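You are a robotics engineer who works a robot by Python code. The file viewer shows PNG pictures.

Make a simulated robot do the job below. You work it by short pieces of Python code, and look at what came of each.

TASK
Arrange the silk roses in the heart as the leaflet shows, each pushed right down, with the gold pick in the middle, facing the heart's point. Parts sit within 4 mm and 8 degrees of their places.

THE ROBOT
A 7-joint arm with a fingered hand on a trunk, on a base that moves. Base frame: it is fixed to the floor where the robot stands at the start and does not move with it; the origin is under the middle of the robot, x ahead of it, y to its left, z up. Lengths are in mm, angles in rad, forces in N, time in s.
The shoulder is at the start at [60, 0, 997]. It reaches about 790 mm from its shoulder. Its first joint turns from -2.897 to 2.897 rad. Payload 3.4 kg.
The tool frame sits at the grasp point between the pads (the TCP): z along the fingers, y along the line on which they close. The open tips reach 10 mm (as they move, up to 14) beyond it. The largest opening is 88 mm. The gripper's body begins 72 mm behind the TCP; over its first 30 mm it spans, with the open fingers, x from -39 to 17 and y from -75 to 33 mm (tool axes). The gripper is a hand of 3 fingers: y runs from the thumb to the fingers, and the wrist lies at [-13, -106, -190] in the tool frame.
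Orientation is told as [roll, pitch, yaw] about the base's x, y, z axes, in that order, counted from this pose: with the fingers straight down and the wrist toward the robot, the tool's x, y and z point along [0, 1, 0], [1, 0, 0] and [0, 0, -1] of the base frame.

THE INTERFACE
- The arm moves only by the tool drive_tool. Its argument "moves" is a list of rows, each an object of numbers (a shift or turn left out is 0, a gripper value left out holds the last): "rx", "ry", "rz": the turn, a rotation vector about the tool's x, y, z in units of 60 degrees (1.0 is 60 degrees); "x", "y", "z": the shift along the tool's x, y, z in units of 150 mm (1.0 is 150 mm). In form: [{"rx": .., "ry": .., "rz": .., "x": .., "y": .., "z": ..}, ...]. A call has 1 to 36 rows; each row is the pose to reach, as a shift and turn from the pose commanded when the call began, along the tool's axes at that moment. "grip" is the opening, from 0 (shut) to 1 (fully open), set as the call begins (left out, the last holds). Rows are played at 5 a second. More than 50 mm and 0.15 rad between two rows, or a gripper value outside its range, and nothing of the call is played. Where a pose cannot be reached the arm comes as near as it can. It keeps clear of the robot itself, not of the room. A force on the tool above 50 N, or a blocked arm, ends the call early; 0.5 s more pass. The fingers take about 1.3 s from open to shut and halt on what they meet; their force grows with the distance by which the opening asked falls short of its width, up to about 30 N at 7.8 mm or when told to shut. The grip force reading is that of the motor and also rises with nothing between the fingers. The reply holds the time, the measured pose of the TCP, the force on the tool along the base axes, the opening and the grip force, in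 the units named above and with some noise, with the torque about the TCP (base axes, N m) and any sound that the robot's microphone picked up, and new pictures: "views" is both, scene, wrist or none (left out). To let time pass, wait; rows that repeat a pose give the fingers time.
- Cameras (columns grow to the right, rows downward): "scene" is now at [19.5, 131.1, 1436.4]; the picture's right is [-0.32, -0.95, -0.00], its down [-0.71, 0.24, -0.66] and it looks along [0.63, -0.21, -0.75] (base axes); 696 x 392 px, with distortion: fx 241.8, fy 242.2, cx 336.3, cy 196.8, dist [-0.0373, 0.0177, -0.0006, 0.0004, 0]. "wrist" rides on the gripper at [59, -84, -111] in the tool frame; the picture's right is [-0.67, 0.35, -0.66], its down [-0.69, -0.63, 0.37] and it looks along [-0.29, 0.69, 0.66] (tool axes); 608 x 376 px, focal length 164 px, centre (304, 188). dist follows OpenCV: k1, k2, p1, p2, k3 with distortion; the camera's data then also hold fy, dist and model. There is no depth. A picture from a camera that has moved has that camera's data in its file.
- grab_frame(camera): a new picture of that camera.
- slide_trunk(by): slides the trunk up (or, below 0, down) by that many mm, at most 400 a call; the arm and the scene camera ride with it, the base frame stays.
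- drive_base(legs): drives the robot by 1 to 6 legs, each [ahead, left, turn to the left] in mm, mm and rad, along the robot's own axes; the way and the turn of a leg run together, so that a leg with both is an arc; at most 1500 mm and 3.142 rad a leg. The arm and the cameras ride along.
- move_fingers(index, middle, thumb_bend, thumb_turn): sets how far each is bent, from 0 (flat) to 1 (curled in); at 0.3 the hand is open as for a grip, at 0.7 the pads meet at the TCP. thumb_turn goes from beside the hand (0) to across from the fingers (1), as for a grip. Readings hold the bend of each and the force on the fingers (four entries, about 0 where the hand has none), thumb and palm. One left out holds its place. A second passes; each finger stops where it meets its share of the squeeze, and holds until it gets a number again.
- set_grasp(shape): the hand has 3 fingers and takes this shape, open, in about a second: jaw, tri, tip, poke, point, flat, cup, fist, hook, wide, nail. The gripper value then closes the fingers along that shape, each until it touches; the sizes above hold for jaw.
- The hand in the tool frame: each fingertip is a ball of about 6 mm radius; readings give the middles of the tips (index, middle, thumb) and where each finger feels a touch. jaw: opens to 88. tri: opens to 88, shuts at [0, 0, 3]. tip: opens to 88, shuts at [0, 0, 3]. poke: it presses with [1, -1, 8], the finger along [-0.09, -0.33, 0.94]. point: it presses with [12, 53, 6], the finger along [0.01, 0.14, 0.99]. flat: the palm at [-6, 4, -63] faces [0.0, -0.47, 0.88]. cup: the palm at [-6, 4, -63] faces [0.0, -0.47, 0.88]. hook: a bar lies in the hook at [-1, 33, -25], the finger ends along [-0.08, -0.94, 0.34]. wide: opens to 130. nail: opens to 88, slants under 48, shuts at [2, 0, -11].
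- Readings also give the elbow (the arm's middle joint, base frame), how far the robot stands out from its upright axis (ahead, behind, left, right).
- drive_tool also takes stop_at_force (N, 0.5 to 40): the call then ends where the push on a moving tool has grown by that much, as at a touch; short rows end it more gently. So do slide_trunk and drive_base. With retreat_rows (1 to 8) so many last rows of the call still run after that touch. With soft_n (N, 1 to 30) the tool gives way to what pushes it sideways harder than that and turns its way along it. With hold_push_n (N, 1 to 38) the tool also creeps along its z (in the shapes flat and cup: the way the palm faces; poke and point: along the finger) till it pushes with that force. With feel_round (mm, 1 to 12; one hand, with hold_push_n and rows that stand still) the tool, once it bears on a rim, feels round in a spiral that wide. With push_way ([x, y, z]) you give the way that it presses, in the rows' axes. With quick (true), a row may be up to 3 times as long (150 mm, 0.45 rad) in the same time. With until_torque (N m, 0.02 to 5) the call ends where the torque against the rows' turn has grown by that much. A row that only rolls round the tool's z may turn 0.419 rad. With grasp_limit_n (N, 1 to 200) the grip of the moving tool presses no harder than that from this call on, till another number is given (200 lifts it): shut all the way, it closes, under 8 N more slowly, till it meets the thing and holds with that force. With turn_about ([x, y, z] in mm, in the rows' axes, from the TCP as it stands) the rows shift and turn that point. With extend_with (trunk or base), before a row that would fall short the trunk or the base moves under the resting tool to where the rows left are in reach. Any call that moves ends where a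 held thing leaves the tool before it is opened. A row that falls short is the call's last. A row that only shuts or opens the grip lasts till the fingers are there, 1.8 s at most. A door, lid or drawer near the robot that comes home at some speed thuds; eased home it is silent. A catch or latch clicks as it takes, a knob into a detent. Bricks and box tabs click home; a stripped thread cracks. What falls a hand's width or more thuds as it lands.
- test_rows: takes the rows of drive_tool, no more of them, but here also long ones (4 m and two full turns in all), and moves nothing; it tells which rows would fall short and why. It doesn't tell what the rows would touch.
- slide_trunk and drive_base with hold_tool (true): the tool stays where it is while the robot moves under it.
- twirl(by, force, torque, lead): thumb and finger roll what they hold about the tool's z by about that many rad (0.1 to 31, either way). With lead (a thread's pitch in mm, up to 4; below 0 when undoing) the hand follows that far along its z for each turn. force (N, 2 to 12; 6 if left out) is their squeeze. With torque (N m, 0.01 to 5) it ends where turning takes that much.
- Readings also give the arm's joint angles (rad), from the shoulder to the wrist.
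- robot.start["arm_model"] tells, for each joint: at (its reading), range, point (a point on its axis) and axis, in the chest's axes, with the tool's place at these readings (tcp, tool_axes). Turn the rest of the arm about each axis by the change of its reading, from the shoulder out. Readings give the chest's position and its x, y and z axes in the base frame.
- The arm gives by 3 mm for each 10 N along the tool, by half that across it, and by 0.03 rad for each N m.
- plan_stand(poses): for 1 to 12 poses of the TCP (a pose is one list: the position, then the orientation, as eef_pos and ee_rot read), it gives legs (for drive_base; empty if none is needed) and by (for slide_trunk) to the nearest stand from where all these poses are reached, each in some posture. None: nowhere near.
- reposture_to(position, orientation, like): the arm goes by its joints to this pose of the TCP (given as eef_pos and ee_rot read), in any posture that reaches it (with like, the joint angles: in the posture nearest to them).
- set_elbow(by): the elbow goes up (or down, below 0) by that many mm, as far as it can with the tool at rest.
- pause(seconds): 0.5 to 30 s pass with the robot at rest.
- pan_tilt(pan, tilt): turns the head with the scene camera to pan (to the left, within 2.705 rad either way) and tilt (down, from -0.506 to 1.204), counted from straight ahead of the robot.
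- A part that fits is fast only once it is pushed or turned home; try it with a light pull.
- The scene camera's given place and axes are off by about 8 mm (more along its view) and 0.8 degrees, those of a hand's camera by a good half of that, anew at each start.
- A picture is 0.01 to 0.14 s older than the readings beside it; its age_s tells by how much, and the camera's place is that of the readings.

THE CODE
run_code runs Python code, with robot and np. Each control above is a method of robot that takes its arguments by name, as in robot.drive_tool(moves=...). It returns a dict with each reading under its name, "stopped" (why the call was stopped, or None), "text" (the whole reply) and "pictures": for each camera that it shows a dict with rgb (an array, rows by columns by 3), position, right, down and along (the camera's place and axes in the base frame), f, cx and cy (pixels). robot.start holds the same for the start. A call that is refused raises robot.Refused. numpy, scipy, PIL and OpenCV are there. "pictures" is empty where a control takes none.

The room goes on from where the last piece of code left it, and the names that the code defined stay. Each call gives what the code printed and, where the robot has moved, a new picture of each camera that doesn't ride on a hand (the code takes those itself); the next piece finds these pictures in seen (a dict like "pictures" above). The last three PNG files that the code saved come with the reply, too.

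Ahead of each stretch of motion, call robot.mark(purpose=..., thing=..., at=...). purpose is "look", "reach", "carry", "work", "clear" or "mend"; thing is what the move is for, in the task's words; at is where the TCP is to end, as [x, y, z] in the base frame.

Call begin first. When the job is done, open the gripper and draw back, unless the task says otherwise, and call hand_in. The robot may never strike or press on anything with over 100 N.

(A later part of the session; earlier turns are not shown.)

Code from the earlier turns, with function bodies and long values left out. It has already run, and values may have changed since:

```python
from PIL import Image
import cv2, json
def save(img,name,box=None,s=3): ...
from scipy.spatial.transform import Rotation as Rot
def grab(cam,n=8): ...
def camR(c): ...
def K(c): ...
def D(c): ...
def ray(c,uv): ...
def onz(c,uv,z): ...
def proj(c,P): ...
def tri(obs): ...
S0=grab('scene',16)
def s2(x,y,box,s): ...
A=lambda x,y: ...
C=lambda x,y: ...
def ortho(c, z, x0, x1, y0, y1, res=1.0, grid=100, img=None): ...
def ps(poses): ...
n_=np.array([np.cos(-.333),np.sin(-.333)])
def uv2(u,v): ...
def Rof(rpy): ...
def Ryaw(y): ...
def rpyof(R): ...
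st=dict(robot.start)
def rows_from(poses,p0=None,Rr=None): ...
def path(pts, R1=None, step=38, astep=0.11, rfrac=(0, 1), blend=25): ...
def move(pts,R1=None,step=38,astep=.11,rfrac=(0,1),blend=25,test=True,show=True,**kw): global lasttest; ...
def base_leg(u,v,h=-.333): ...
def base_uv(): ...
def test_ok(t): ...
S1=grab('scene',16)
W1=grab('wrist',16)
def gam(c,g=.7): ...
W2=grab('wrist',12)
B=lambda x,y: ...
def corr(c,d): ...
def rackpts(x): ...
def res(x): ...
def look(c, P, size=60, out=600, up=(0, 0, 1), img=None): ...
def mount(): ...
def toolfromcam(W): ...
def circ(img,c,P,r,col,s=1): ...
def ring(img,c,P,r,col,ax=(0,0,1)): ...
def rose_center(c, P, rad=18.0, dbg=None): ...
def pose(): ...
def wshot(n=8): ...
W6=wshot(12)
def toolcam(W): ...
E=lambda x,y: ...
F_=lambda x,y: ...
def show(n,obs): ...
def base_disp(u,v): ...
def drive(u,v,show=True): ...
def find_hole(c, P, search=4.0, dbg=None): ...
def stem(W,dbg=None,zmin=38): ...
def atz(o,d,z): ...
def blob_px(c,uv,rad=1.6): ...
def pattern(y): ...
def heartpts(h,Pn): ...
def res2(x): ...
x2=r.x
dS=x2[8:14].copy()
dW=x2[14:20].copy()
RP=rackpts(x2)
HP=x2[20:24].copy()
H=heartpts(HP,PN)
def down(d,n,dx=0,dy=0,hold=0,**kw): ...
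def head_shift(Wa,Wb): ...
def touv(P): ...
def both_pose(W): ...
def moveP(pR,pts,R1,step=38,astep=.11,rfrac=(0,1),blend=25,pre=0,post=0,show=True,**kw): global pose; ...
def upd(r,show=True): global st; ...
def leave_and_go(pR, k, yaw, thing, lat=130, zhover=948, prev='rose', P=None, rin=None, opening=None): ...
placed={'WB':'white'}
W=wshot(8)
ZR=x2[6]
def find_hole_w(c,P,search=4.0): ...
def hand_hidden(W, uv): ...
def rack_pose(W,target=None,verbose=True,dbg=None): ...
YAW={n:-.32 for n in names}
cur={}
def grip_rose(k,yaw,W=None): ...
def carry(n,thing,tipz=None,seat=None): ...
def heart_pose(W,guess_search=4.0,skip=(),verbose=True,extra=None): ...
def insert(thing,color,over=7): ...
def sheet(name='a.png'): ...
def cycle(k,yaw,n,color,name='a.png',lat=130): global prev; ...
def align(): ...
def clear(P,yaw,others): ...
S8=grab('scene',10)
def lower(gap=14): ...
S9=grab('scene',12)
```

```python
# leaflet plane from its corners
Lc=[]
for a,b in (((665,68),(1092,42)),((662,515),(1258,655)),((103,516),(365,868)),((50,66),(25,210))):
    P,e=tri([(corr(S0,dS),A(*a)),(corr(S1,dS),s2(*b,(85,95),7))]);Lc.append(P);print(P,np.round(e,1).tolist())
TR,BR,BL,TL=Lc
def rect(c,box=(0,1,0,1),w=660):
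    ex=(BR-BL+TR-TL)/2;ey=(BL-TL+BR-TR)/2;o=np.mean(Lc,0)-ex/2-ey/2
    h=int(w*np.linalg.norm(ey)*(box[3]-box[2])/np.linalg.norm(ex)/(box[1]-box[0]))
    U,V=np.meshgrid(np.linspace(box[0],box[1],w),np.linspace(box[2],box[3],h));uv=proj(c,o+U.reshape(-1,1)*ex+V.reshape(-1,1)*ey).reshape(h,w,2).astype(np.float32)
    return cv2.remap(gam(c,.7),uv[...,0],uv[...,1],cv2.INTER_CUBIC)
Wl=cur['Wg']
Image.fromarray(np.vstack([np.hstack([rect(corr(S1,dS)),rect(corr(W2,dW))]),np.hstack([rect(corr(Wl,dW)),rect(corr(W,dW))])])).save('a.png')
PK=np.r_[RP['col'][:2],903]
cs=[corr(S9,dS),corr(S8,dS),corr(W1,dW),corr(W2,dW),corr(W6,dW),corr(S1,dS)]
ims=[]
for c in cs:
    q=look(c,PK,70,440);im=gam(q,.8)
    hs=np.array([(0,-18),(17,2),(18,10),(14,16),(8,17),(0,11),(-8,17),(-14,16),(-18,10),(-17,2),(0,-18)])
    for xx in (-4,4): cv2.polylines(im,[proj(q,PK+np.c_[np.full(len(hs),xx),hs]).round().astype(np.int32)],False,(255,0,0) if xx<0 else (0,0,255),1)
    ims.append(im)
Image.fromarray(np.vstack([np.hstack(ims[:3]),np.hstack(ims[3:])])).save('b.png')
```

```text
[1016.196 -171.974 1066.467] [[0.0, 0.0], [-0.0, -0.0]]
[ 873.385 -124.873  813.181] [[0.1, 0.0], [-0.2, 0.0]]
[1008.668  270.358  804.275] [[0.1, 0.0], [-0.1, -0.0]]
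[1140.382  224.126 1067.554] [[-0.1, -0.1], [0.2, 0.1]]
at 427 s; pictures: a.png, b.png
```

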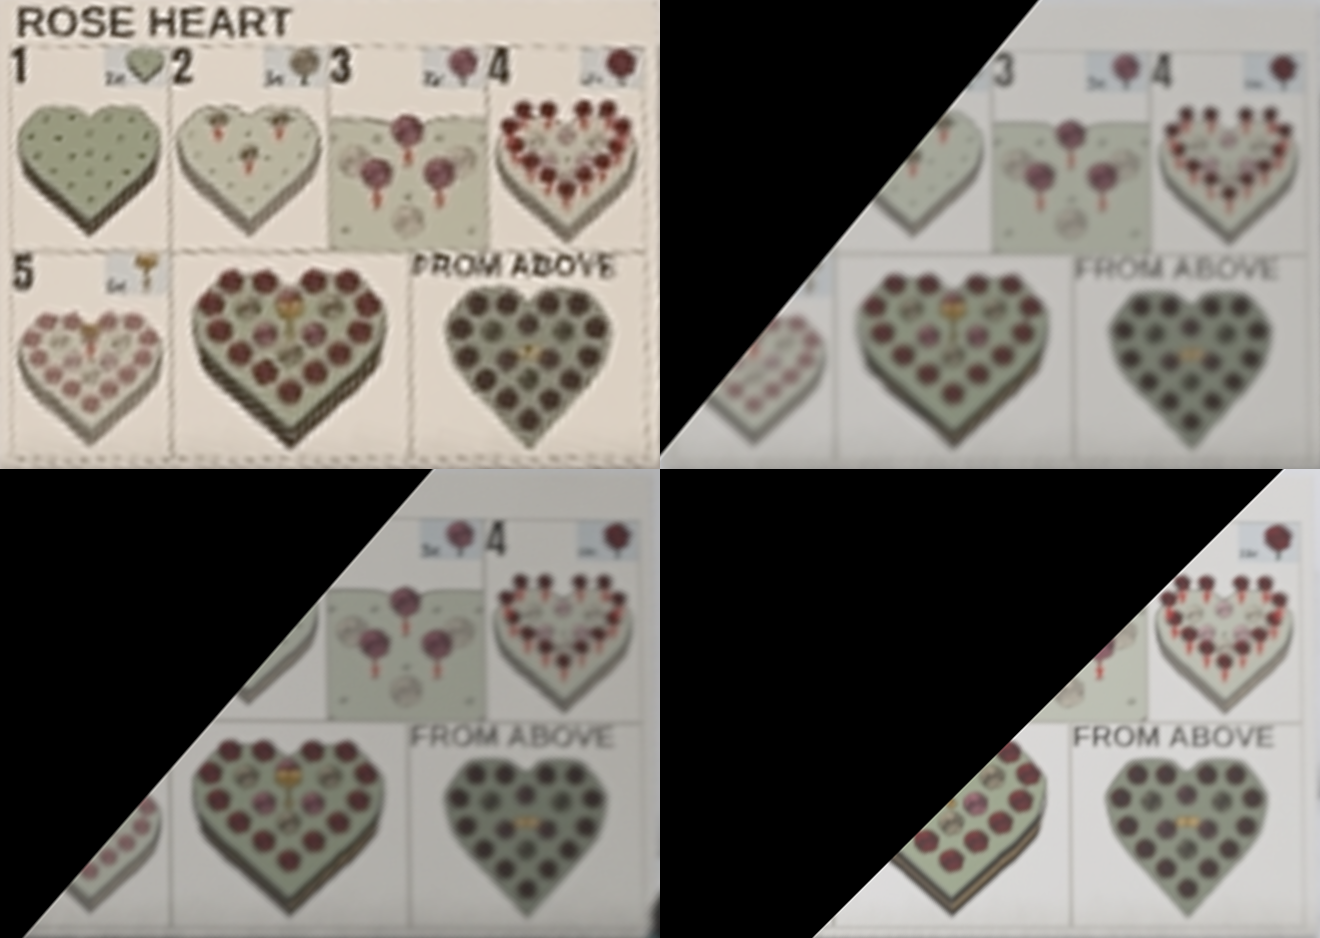

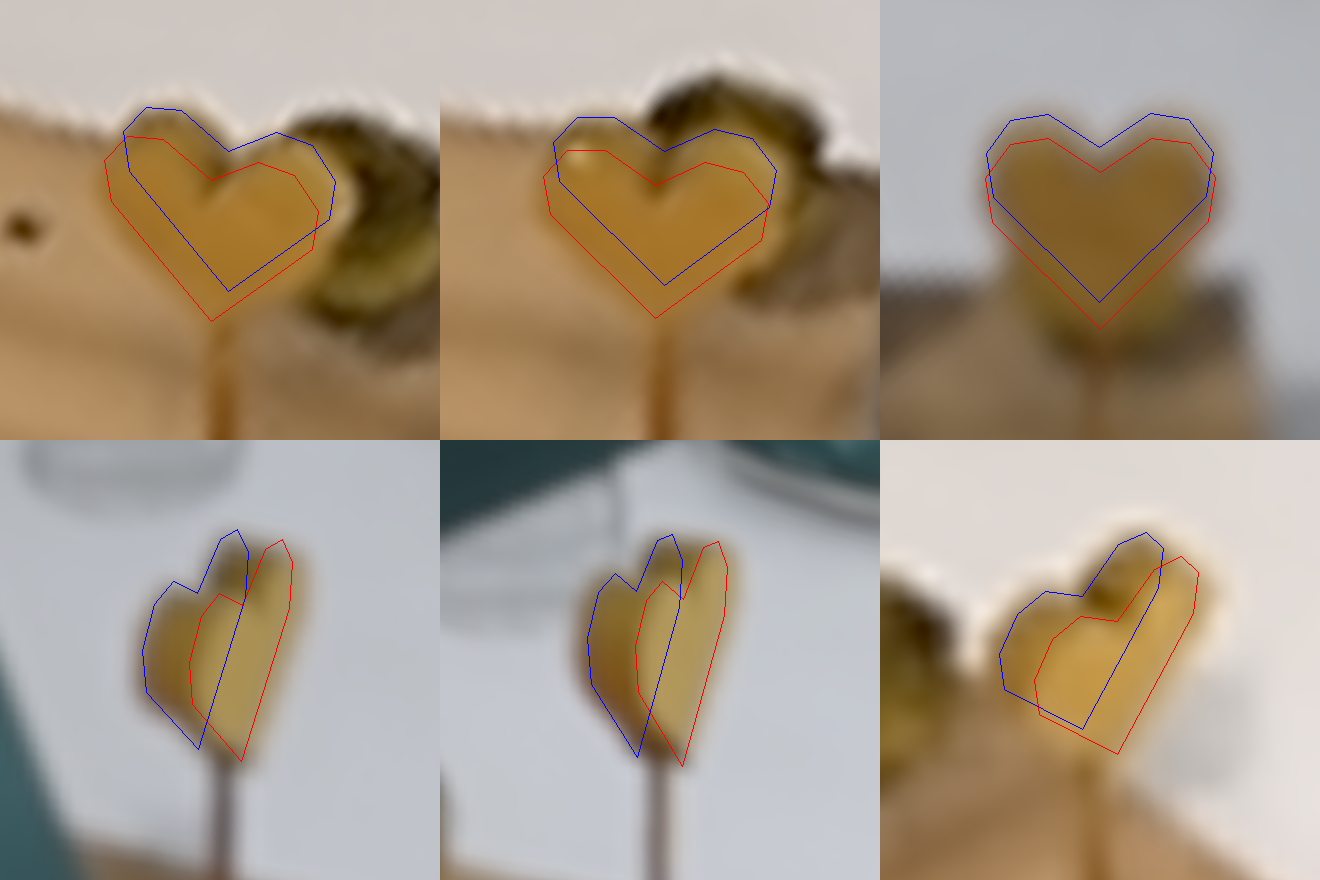

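```python
RU=232
PK=np.r_[RP[(1,7)][:2],904.];PIN=np.array([-2.,0,3.]);ypk=float(x2[2])
leave_and_go(cur['pseat'],(1,7),ypk,'gold pick',prev='red rose',P=PK,rin=PIN,zhover=955)
Wk=wshot(12);S10=grab('scene',12)
p,R,q,T=rack_pose(Wk,None);print(p,rpyof(R))
hs=np.array([(0,-19.5),(18,1),(19.3,9),(15,15.5),(8,16.5),(0,10),(-8,16.5),(-15,15.5),(-19.3,9),(-18,1),(0,-19.5)])
def pick_overlay(c,P,yaw,size=130,out=650,ctr=None,g=.8):
    v=look(c,P+[0,0,-25] if ctr is None else ctr,size,out);im=gam(v,g);Rz=Rot.from_euler('z',yaw).as_matrix()
    for xx in (-5,5): cv2.polylines(im,[(proj(v,P+np.c_[np.full(len(hs),xx),hs]@Rz.T)*16).round().astype(np.int32)],False,(255,0,0) if xx<0 else (0,0,255),1,cv2.LINE_AA,4)
    ring(im,v,P+[0,0,-64],7,(255,0,0))
    return im
Image.fromarray(np.hstack([pick_overlay(q,PK,ypk),pick_overlay(corr(S10,dS),PK,ypk)])).save('a.png')
save(gam(Wk),'b.png',None,2)
Image.fromarray(gam(look(corr(S10,dS),H['PICK']+[0,0,15],340,900),.8)).save('c.png')
```

```text
t 430.6 pos [550.8, -786.7, 954.2] F [0.5, -0.3, 0.2] w 44.3 ff 0.1 stop  []
t 433.4 pos [681.8, -388.4, 955.4] F [-1.2, -1.0, 0.0] w 44.3 ff 0.1 stop  []
rack fit [((0, 5), [-0.1, -0.2]), ((0, 6), [0.4, -0.5]), ((0, 7), [0.1, -0.2]), ((1, 3), [-0.3, -0.2]), ((1, 4), [-0.1, -0.0]), ((1, 5), [0.0, -0.1]), ((1, 6), [0.2, 0.3]), ((2, 3), [0.1, 0.4]), ((2, 4), [-0.1, 0.1]), ((2, 5), [-0.0, 0.4]), ((2, 6), [-0.1, 0.5]), ((2, 7), [-0.4, 0.7])] adj [ 0.233  0.026 -0.515]
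[ 682.087 -389.417  954.259] [-0.002  0.003 -0.025]
at 433 s; pictures: scene, a.png, b.png, c.png
```

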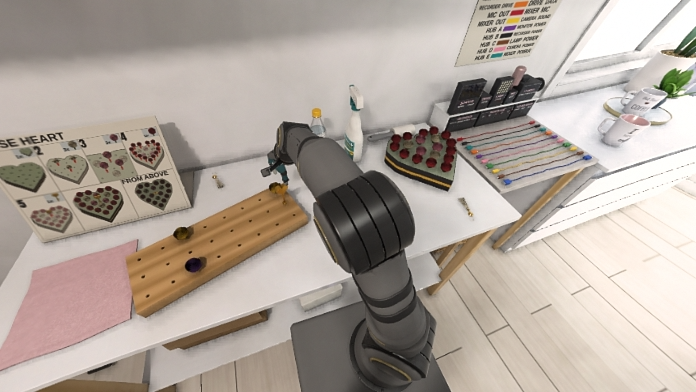

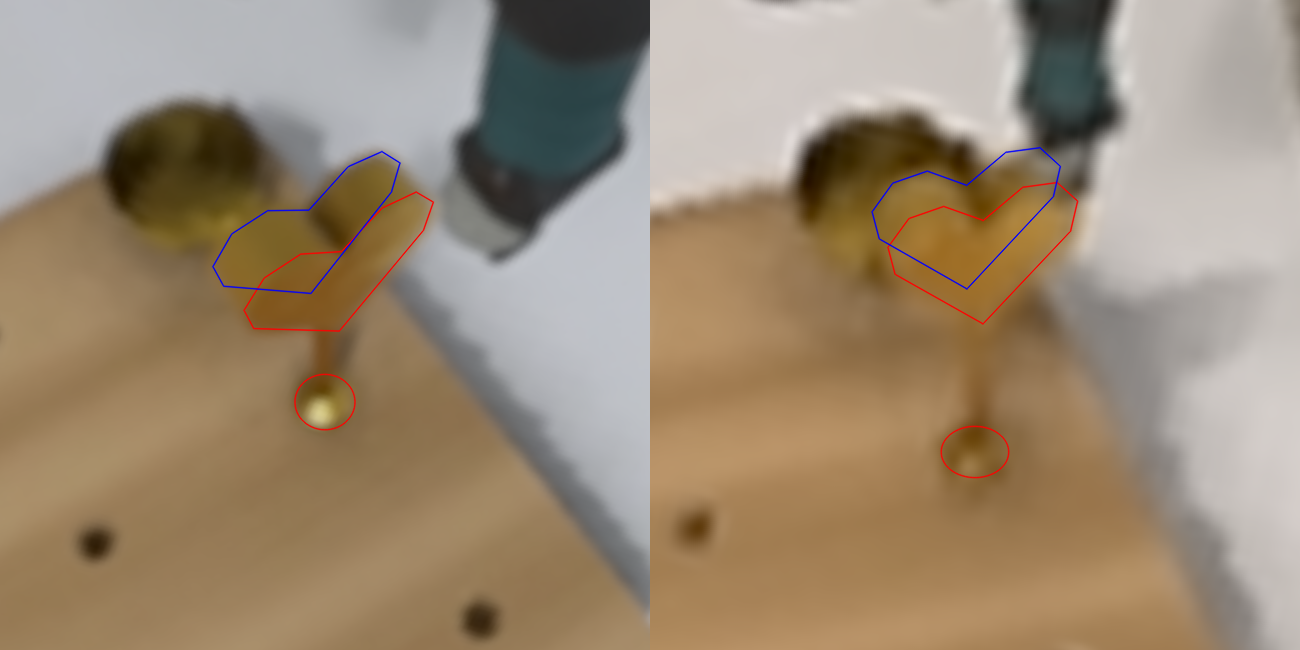

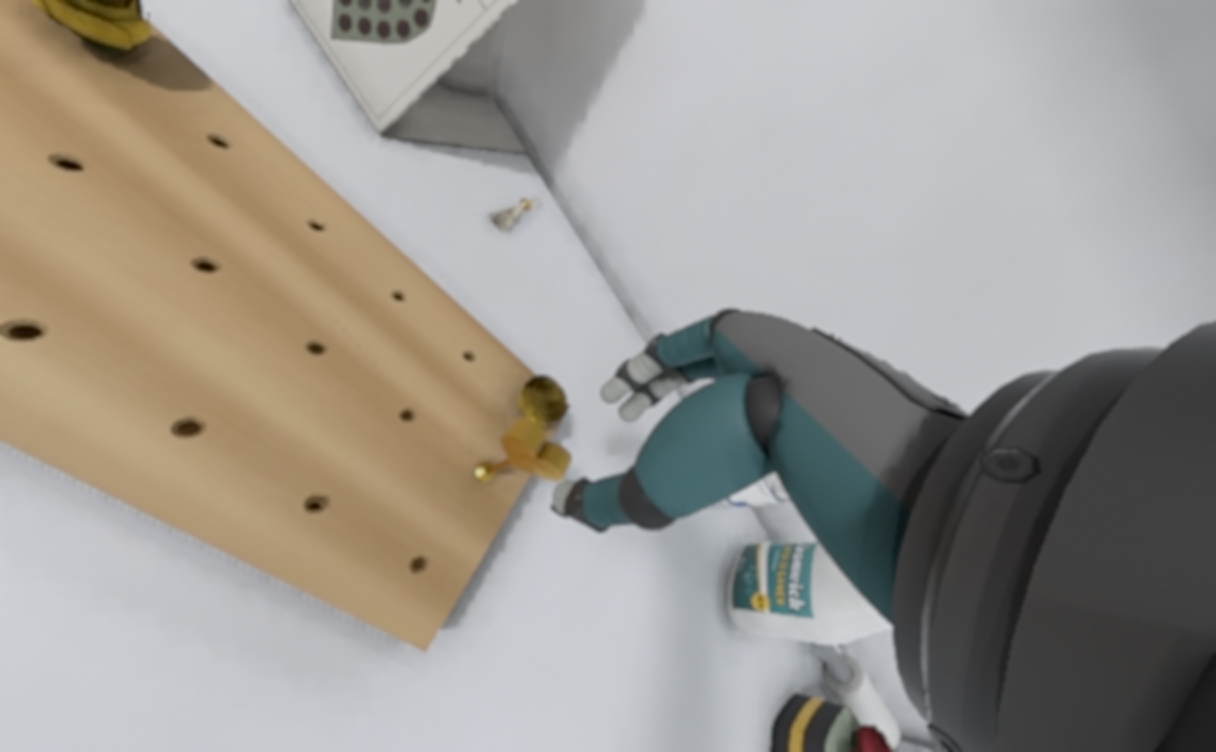

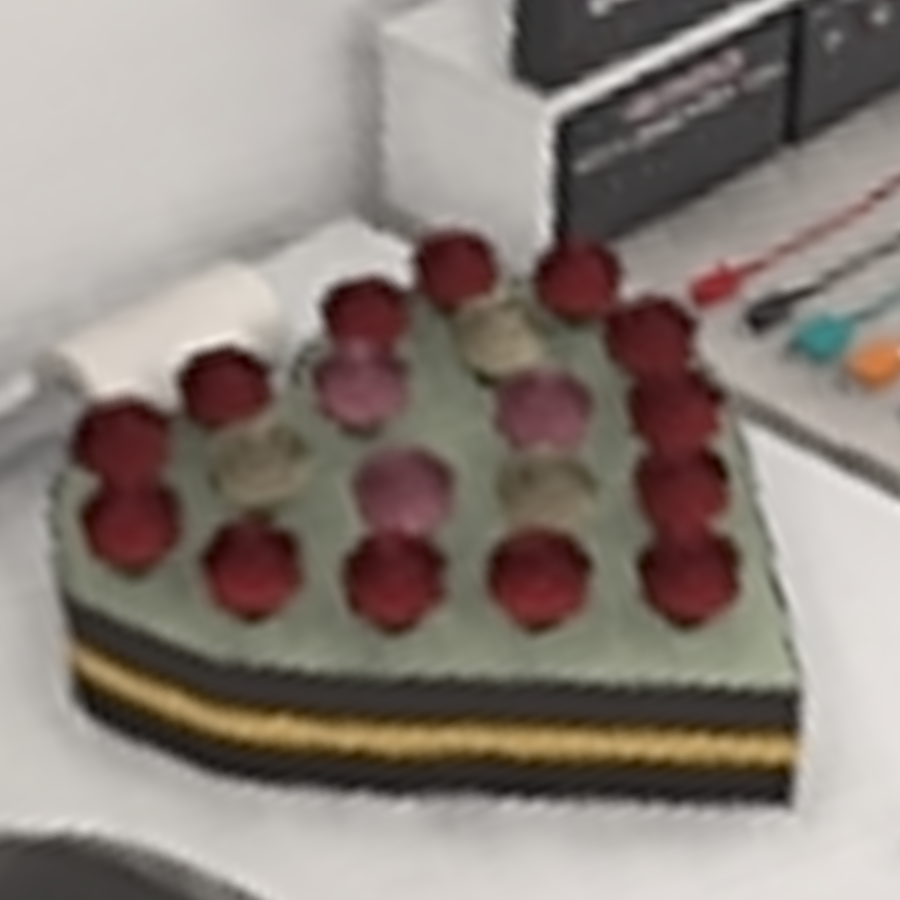

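```python
Rg=Ryaw(ypk);G=PK-Rg@PIN
moveP((p,R),[np.r_[G[:2],G[2]+30],G],Rg,step=18,blend=15,rfrac=(0,.5),grip=.33)
Wa=wshot(6);pa,Ra,qa,_=rack_pose(Wa,None,False);print(pa-G,rpyof(Ra))
upd(robot.drive_tool(moves=[{}],grip=0,grasp_limit_n=12));print(st['fingertips'],st['finger forces'])
Wb=wshot(10);pb,Rb,qb,_=rack_pose(Wb,None,False);print(pb-G,rpyof(Rb),'pick in tool',Rb.T@(PK-pb))
Image.fromarray(np.hstack([pick_overlay(qa,PK,ypk),pick_overlay(qb,PK,ypk)])).save('a.png')
```

```text
t 434.8 pos [682.0, -381.2, 907.1] F [0.3, 1.6, -0.1] w 27.1 ff 0.1 stop  []
[ 0.446 -0.994  0.088] [-0.005  0.003 -0.005]
t 436.3 pos [681.6, -381.1, 907.0] F [0.2, 0.5, 0.3] w 8.1 ff 11.3 stop  ['mean force: [-0.01, 0.12, 0.34]', 'touch: [[5.3, 6.1, 2.5], [-8.6, 6.1, 3.2], [0.6, -6.0, 1.9]]']
[[3.7, 10.1, 2.3], [-8.2, 10.2, 3.3], [1.6, -9.4, 1.9]] [7.2, 3.6, 0.0, 0.1, 10.6, 0.0]
[ 0.054 -0.837 -0.042] [-0.005  0.003 -0.005] pick in tool [-1.148 -0.049  2.965]
at 436 s; pictures: scene, a.png
```

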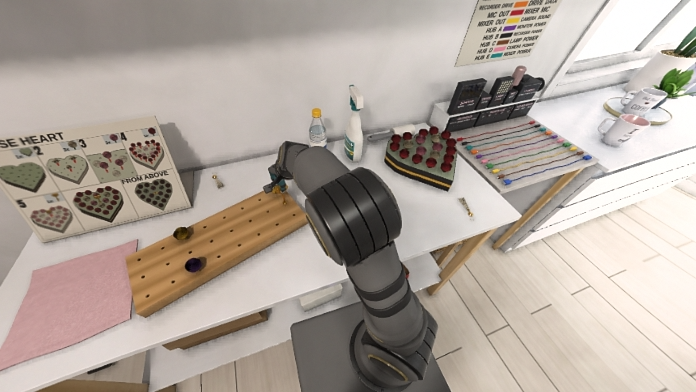

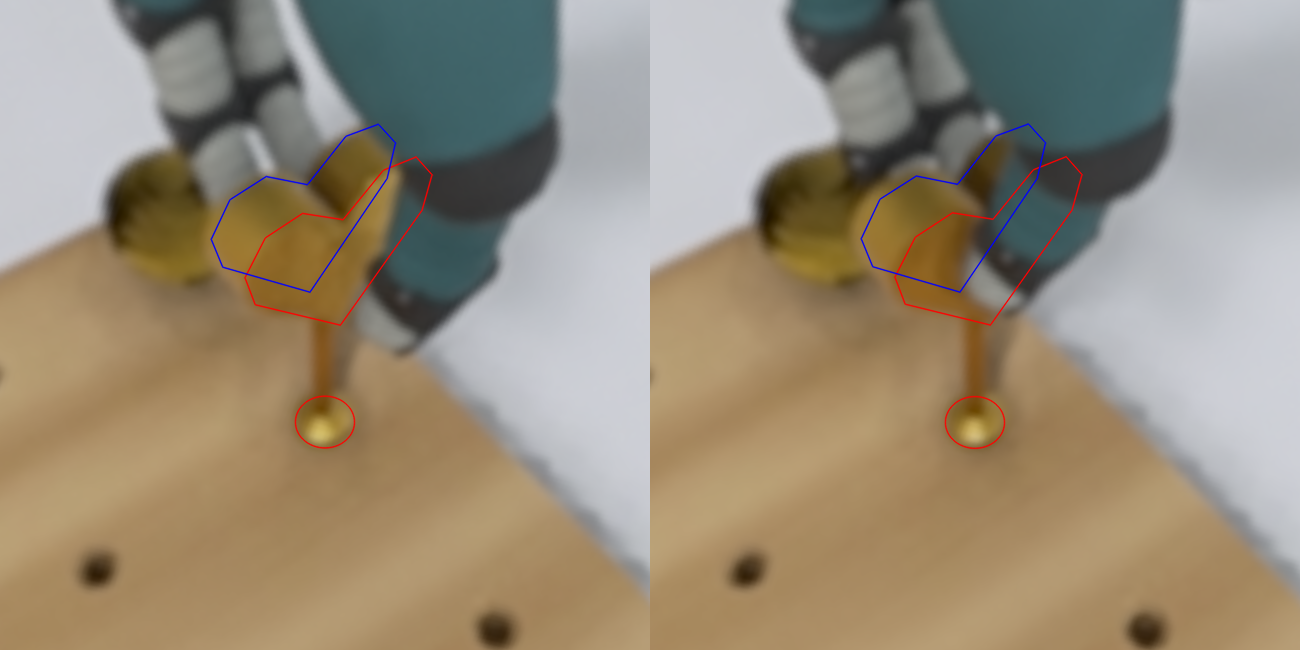

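```python
Rp=Ryaw(HP[2]);zg=pb[2];tipz=50.5+zg-862.6;seat=HP[3]+22.6+zg-862.6;print(tipz,seat)
tp=np.array([-1.2,0,tipz]);tgt=np.r_[H['PICK'][:2],918]-Rp@tp
robot.mark(purpose='carry',thing='gold pick',at=[float(tgt[0]),float(tgt[1]),float(seat)])
u,v=touv(tgt);hs_=(238,v+110);t2=tgt-base_disp(*hs_);ut=max(u,touv(t2)[0])
if ut>830:t2[:2]-=(ut-830)*n_
moveP((pb,Rb),[np.r_[pb[:2],t2[2]],t2],Rp,step=28,blend=45,rfrac=(.4,1),grip=0)
Wc1=wshot(12)
if not st['stopped'] and st['grip_width']>4: drive(*hs_)
Wc2=wshot(12)
def tv(W,ctr=(-1,0,80),size=60,out=450):
    v=look(toolcam(W),ctr,size,out,up=(0,0,-1));im=gam(v,.8)
    ring(im,v,[-1.15,0,zg-840],7,(255,0,0));cv2.drawMarker(im,tuple(proj(v,[-1.15,0,tipz])[0].round().astype(int).tolist()),(0,0,255),cv2.MARKER_CROSS,8);return im
Image.fromarray(np.hstack([tv(W_) for W_ in (Wb,Wc1,Wc2)])).save('a.png');save(gam(Wc2),'b.png',None,2)
```

```text
94.85848015192983 921.4810485279517
t 440.6 pos [653.4, -630.5, 1011.1] F [-0.3, 0.3, -0.7] w 7.8 ff 12.3 stop  ['touch: [[4.6, 6.5, 2.6], [-9.1, 4.8, 3.2], [0.2, -6.0, 2.3]]']
t 443.0 pos [551.3, -938.3, 1010.1] F [-0.3, 0.9, 0.5] w 7.8 ff 12.3 stop  ['touch: [[5.0, 6.0, 3.2], [-8.2, 4.9, 3.5], [-0.4, -6.0, 2.5]]']
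at 443 s; pictures: scene, a.png, b.png
```

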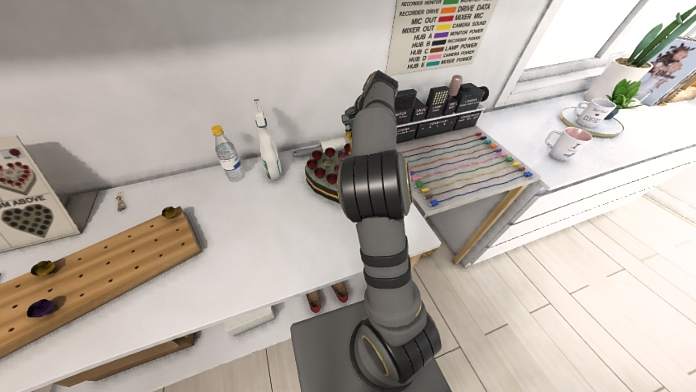

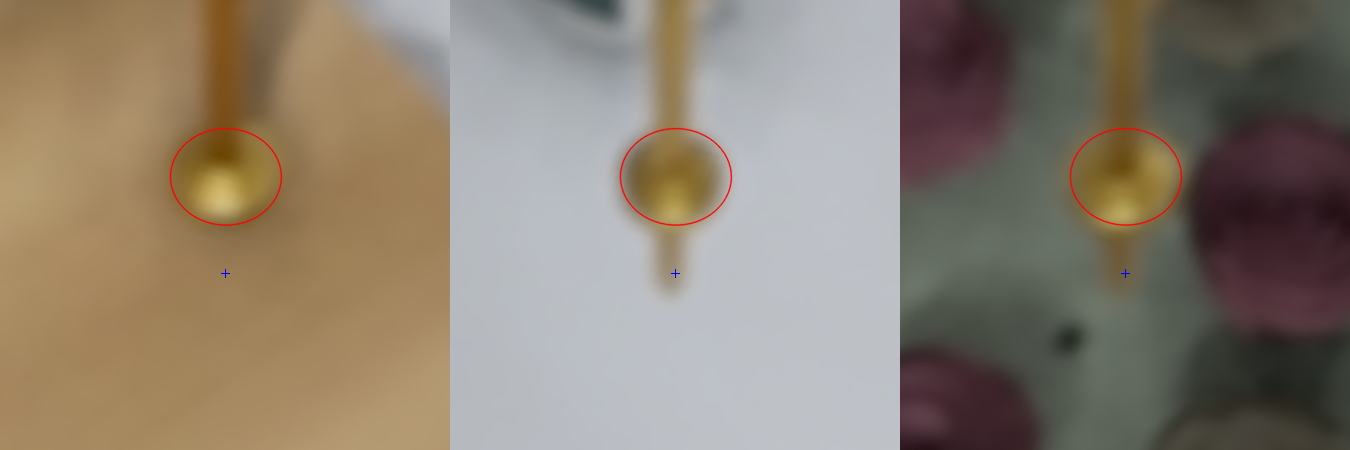

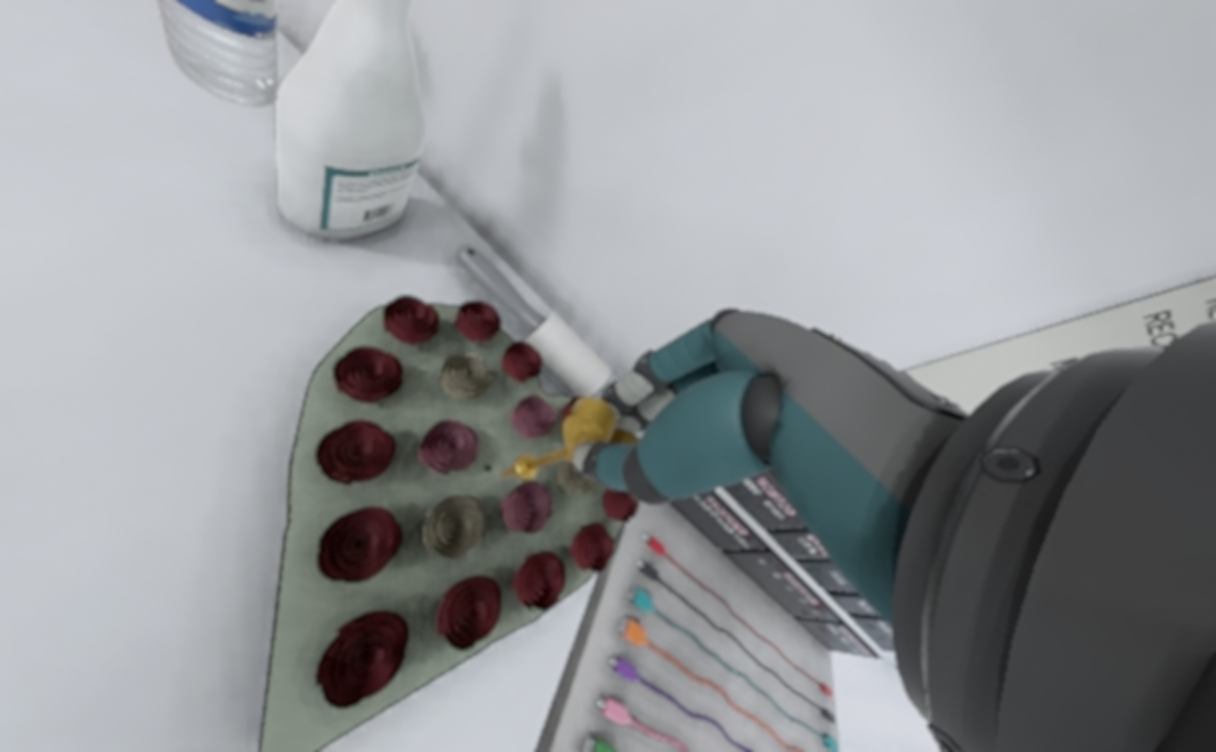

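```python
v=look(toolcam(Wc1),(-1,0,80),60,450,up=(0,0,-1));f=v['avg'][...,0]-v['avg'][...,2];f=f-np.median(f[300:,150:300])
prof=f[:,205:240].max(1);pk=prof[250:265].mean();rend=265+np.argmax(prof[265:]<.5*pk);w=np.clip(f[255:280,190:255].mean(0)-.3*pk,0,None);xe=190+(w*np.arange(65)).sum()/w.sum()
w=np.clip(f[125:235,160:290]-.3*f[180,225],0,None);print(xe,rend)
o=v['position'];d=ray(v,(xe,rend))[0]
for z in (95,97,99,101): print(atz(o,d,z))
p,R,q,obs=heart_pose(Wc2);dbg=[];offs={}
for n in placed:
    P=H[n]+[0,0,19.3];uv=proj(q,P)[0]
    if hand_hidden(Wc2,uv)>-14: continue
    uv,rad=rose_center(q,P,dbg=dbg);offs[n]=onz(q,uv,P[2])[0]-P;print(n,offs[n][:2],round(rad,1))
Aq=[];b=[]
for n,e in offs.items():
    r_=H[n]-H['PICK'];Aq+=[[1,0,-r_[1]],[0,1,r_[0]]];b+=list(e[:2])
print('shift, turn',np.linalg.lstsq(np.array(Aq),np.array(b),rcond=None)[0])
tipP=atz(o,d,98.5);G=H['PICK']+[0,0,14]-Rp@tipP;print(tipP,G,p)
moveP((p,R),[np.r_[G[:2],p[2]-12],G],Rp,step=18,blend=15,rfrac=(0,.5))
Wq=wshot(14)
def ex(c):
    r=find_hole(c,H['PICK'],3.0);return {'PICK':r[0]} if r and r[1]>.25 else {}
p,R,q,obs=heart_pose(Wq,extra=ex);ht=R.T@(onz(q,obs['PICK'],HP[3])[0]-p);print('hole',ht,'tip',tipP,rpyof(R))
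v2=look(toolcam(Wq),(-1,0,90),60,600,up=(0,0,-1));im=gam(v2)
for P_,col in ((tipP,(255,0,0)),(ht,(255,255,0))): cv2.drawMarker(im,tuple(proj(v2,P_)[0].round().astype(int).tolist()),col,cv2.MARKER_CROSS,8)
Image.fromarray(np.hstack([im,gam(v2)])).save('a.png')
```

```text
219.87447866263975 290
[ 0.996 -1.654 95.   ]
[ 0.443 -0.876 97.   ]
[-0.111 -0.098 99.   ]
[ -0.664   0.68  101.   ]
 holes 0 adj [ 0.  0. -0.] rms None
WB [-0.695 -0.593] 18.7
WL [ 1.33  -2.367] 18.3
PL [ 1.85  -2.785] 18.0
PT [ 1.835 -3.132] 18.0
B [-0.117 -1.996] 18.0
S4L [ 1.15  -1.806] 18.3
S4R [ 0.741 -2.777] 17.8
S3L [ 1.909 -1.584] 18.0
S3R [ 1.194 -2.06 ] 17.5
S2L [ 1.2   -1.526] 17.6
S1L [ 1.792 -1.166] 17.1
T2L [ 1.154 -0.835] 16.9
T1L [ 0.903 -0.401] 16.9
shift, turn [ 1.157 -1.769  0.002]
[ 0.028 -0.292 98.5  ] [ 570.534 -946.902  967.023] [ 551.468 -938.665 1010.701]
t 444.4 pos [570.5, -946.2, 967.1] F [0.8, -0.6, -0.5] w 7.8 ff 11.3 stop  ['touch: [[4.1, 5.5, 3.1], [-8.9, 5.5, 3.2], [-0.7, -6.5, 1.7]]']
 holes 1 adj [-0.748 -0.025 -0.256] rms 0.04
hole [ -0.541   0.457 112.202] tip [ 0.028 -0.292 98.5  ] [-0.001  0.002 -0.308]
at 444 s; pictures: scene, a.png
```

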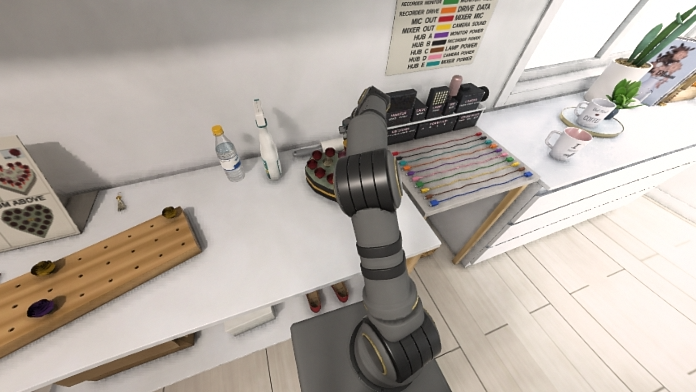

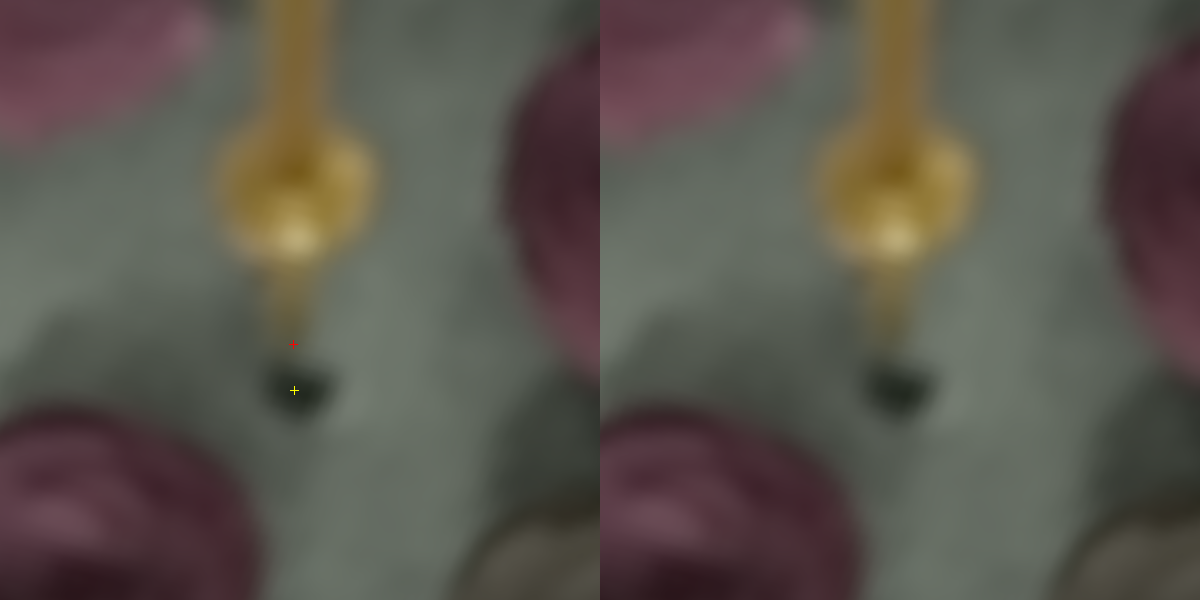

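```python
robot.mark(purpose='work',thing='gold pick',at=[float(p[0]),float(p[1]),float(seat)])
d=p[2]-seat+7;N=int(np.ceil(d/4.8));dx,dy=-1.0,.35;rows=[]
for k in range(1,N+1):
    s=d*k/N;f=min(1,s/8);w=R.T@np.array([0,0,-s])+np.array([dx*f,dy*f,0]);rows.append(dict(x=float(w[0]/150),y=float(w[1]/150),z=float(w[2]/150)))
upd(robot.drive_tool(moves=rows,stop_at_force=4.5))
Wz=wshot(12);pz,Rz_=both_pose(Wz);print(pz,pz[2]-seat,rpyof(Rz_),st['fingertips'],st['finger forces'])
def tv2(W):
    v=look(toolcam(W),(-1,0,35),110,600,up=(0,0,-1));im=gam(v,.8);ring(im,v,[-1.15,0,zg-840],7,(255,0,0));return im
Image.fromarray(np.hstack([tv2(Wq),tv2(Wz)])).save('a.png')
```

```text
t 447.3 pos [570.4, -946.3, 923.3] F [-0.7, 0.4, 1.5] w 8.0 ff 11.7 stop stopped in row 11: the force on the tool changed by as much  ['touch: [[6.3, 6.2, 3.5], [-8.8, 4.5, 3.3], [-0.1, -6.1, 1.6]]']
[ 570.112 -946.218  923.342] 1.8613847705988746 [-0.001  0.001 -0.308] [[4.8, 9.2, 2.8], [-9.1, 8.8, 3.1], [-0.1, -9.8, 2.3]] [6.6, 4.7, 0.0, 0.1, 11.4, 0.0]
at 447 s; pictures: scene, a.png
```

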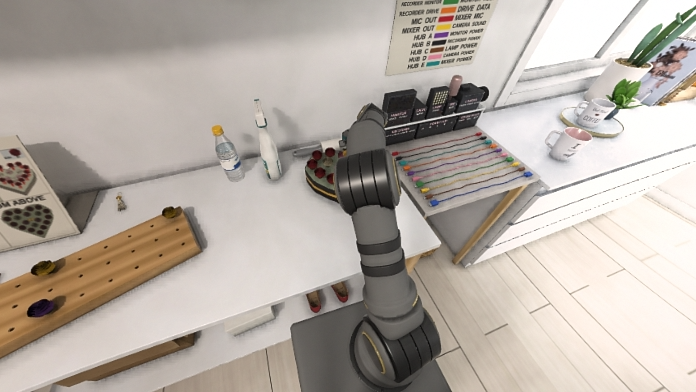

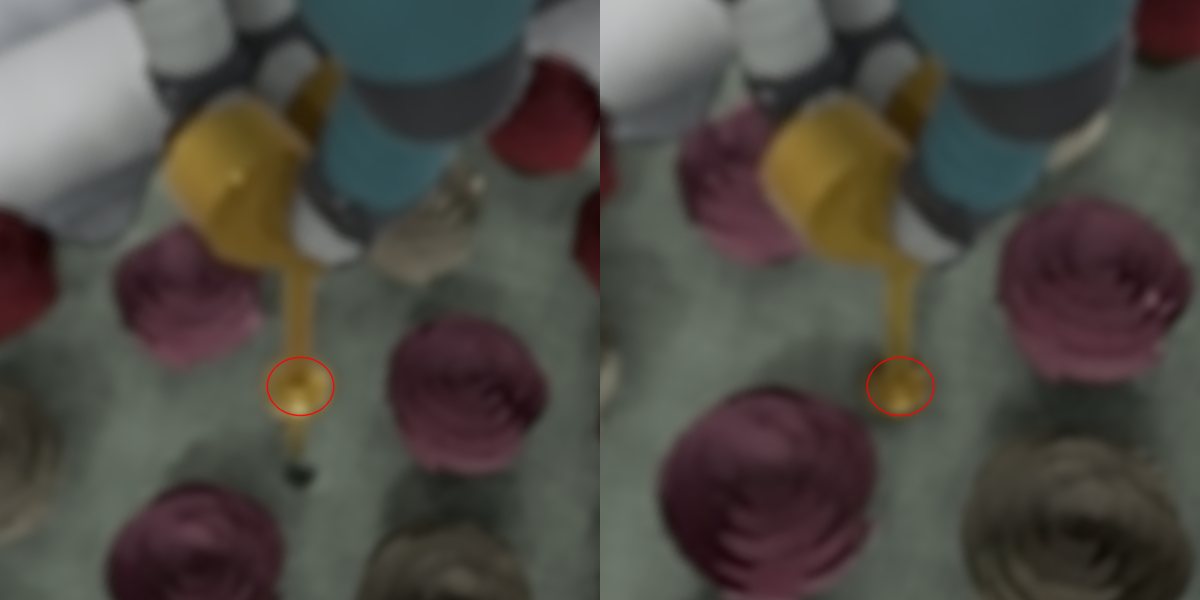

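```python
end=np.r_[uv2(720,-830),1020]
robot.mark(purpose='clear',thing='gold pick',at=end.tolist())
moveP((pz,Rz_),[pz+[0,0,85],end],Rp,step=26,blend=35,pre=3,grip=.6)
WE=wshot(16);SE=grab('scene',16)
save(gam(WE),'a.png',None,2)
pe,Re=both_pose(WE);tc=toolcam(WE);ce=dict(WE);ce['position']=pe+Re@tc['position'];ce['right'],ce['down'],ce['along']=(Re@camR(tc)).T
PKH=np.r_[H['PICK'][:2],904+HP[3]-ZR]
Image.fromarray(np.hstack([pick_overlay(ce,PKH,HP[2]),pick_overlay(corr(SE,dS),PKH,HP[2])])).save('b.png')
ims=[]
for c in (ce,corr(SE,dS)):
    v=look(c,H['PICK']+[0,0,15],330,700);im=gam(v,.75)
    for n in placed: circ(im,v,H[n]+[0,0,20.3],18,(0,255,255))
    ims.append(im)
Image.fromarray(np.hstack(ims)).save('c.png')
```

```text
t 452.2 pos [410.7, -1021.8, 1018.9] F [-0.4, 2.1, -0.5] w 52.3 ff 0.1 stop  []
at 452 s; pictures: scene, a.png, b.png, c.png
```

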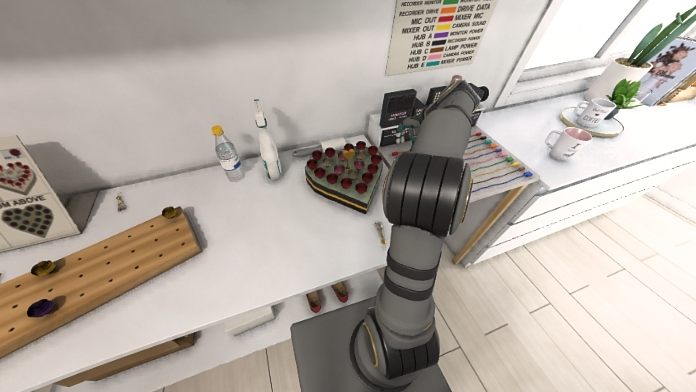

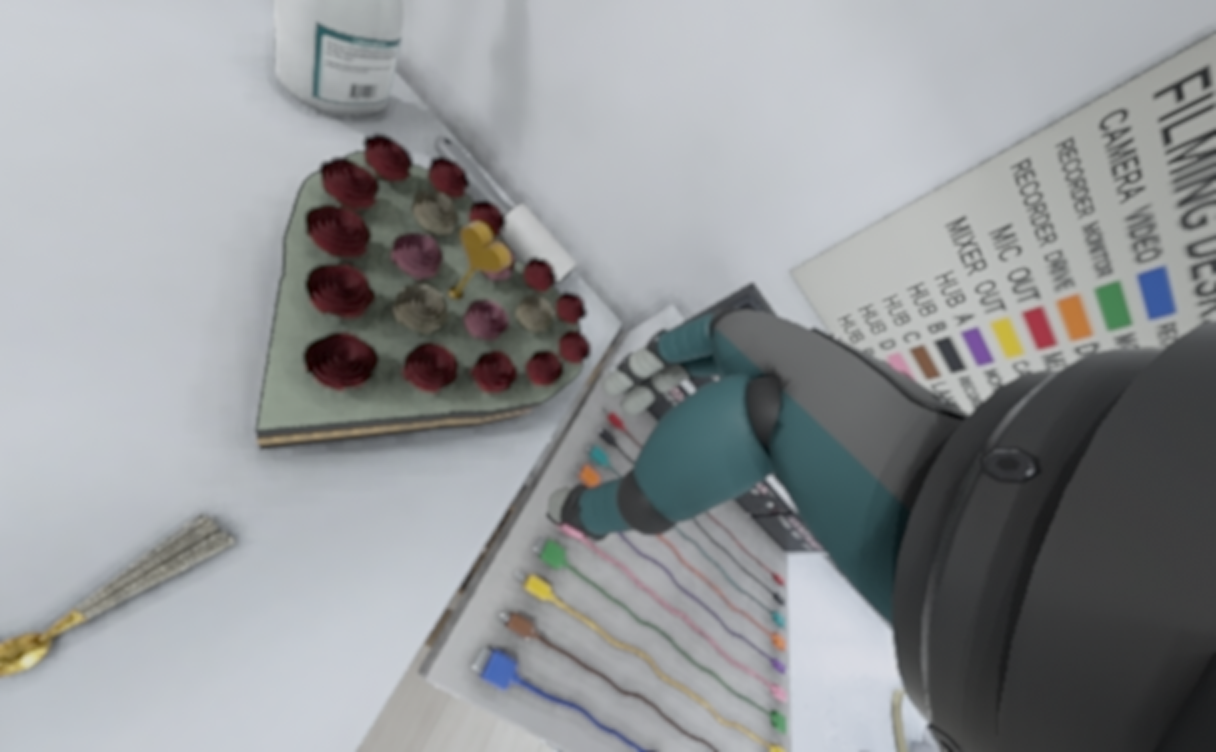

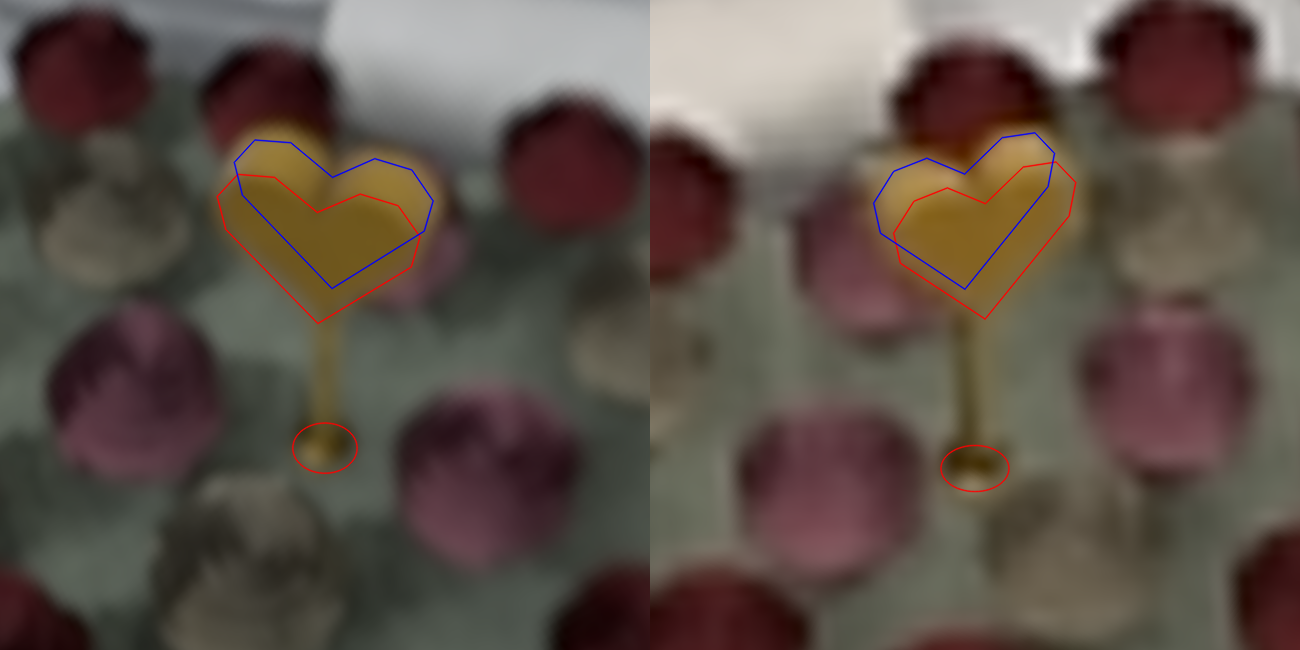

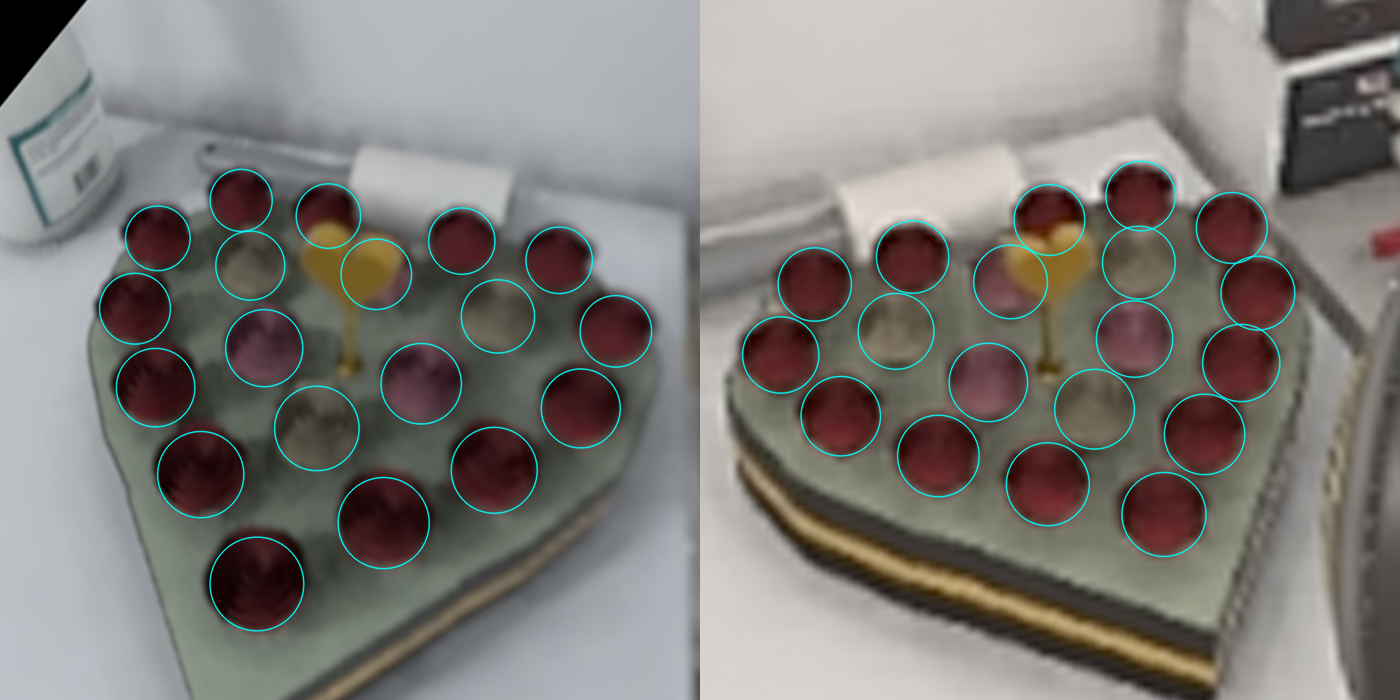

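```python
se=corr(SE,dS);s10=corr(S10,dS);E_=[]
for n in placed:
    if n=='PT': cams=[s10,q_] if (q_:=corr(Wc2,dW)) else None
    elif n=='T1L': cams=[se,s10,corr(Wc2,dW)]
    elif n=='T1R': cams=[ce,s10]
    else: cams=[ce,se,s10]
    P0=H[n]+[0,0,20.3];P,e=tri([(c,rose_center(c,P0)[0]) for c in cams]);E_.append(P-P0);print(n,placed[n],np.round(P-P0,1))
print('mean',np.mean(E_,0),'sd',np.std(E_,0))
from scipy.optimize import minimize
def pick_fit(c,P,y0):
    v=look(c,P,64,160);im=v['avg'];g=np.minimum(im[...,1]-im[...,2],im[...,0]-im[...,2])/(im[...,1]+10);m=np.clip((g-.28)/.18,0,1)
    m[int(proj(v,P+[0,0,-21])[0][1])+8:]=0
    t=np.linspace(0,1,1);out=[]
    def render(x):
        Rz=Rot.from_euler('z',x[0]).as_matrix();img=np.zeros((640,640),np.uint8)
        for xx in np.linspace(-5,5,7):
            uv=proj(v,P+np.c_[np.full(len(hs),xx),hs*x[3]]@Rz.T)+x[1:3];cv2.fillPoly(img,[(uv*4*16+24).round().astype(np.int32)],255,cv2.LINE_AA,4)
        return cv2.GaussianBlur(cv2.resize(img,(160,160),interpolation=cv2.INTER_AREA).astype(np.float32)/255,(0,0),2.5)
    best=[]
    for dy in np.radians([-15,-10,-6,-3,0,3,6,10,15]):
        r=minimize(lambda z:((render(np.r_[y0+dy,z[0],z[1],z[2]/30])-m)**2).sum(),[0,0,32],method='Nelder-Mead',options=dict(initial_simplex=[[0,0,32],[3,0,32],[0,3,32],[0,0,34]],xatol=.05,fatol=.1));best.append(r.fun)
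    return np.round(best)
print('yaw cost -15..15 wrist',pick_fit(ce,PKH,HP[2]));print('scene',pick_fit(se,PKH,HP[2]))
Image.fromarray(np.hstack([pick_overlay(ce,PKH,HP[2]+a,70,440,PKH) for a in np.radians([-8,0,8])])).save('a.png')
```

```text
WB white [0.7 0.1 1.2]
WL white [ 2.  -1.5  1.6]
WR white [ 2.5 -0.9  0. ]
PL pink [ 1.1 -0.6 -0.3]
PR pink [ 1.  -0.4  0.7]
PT pink [ 3.  -4.4 -2.7]
B red [ 1.4 -0.1  0.5]
S4L red [ 1.9 -0.  -0.2]
S4R red [ 2.4 -0.8 -0.8]
S3L red [ 1.8 -0.6  0.1]
S3R red [ 2.1 -0.  -0.6]
S2L red [ 1.1 -0.3 -0.9]
S2R red [ 2.1 -0.9 -1.2]
S1L red [ 0.5  0.2 -0.1]
S1R red [0.9 1.4 0.1]
T2L red [0.4 0.6 0.1]
T2R red [-0.   2.1  0.6]
T1L red [ 1.9 -0.6 -2. ]
T1R red [-0.5  0.3 -1.2]
mean [ 1.373 -0.336 -0.26 ] sd [0.887 1.246 1.033]
yaw cost -15..15 wrist [396. 354. 340. 342. 358. 387. 426. 498. 603.]
scene [916. 926. 912. 892. 868. 847. 820. 812. 827.]
at 452 s; pictures: a.png
```

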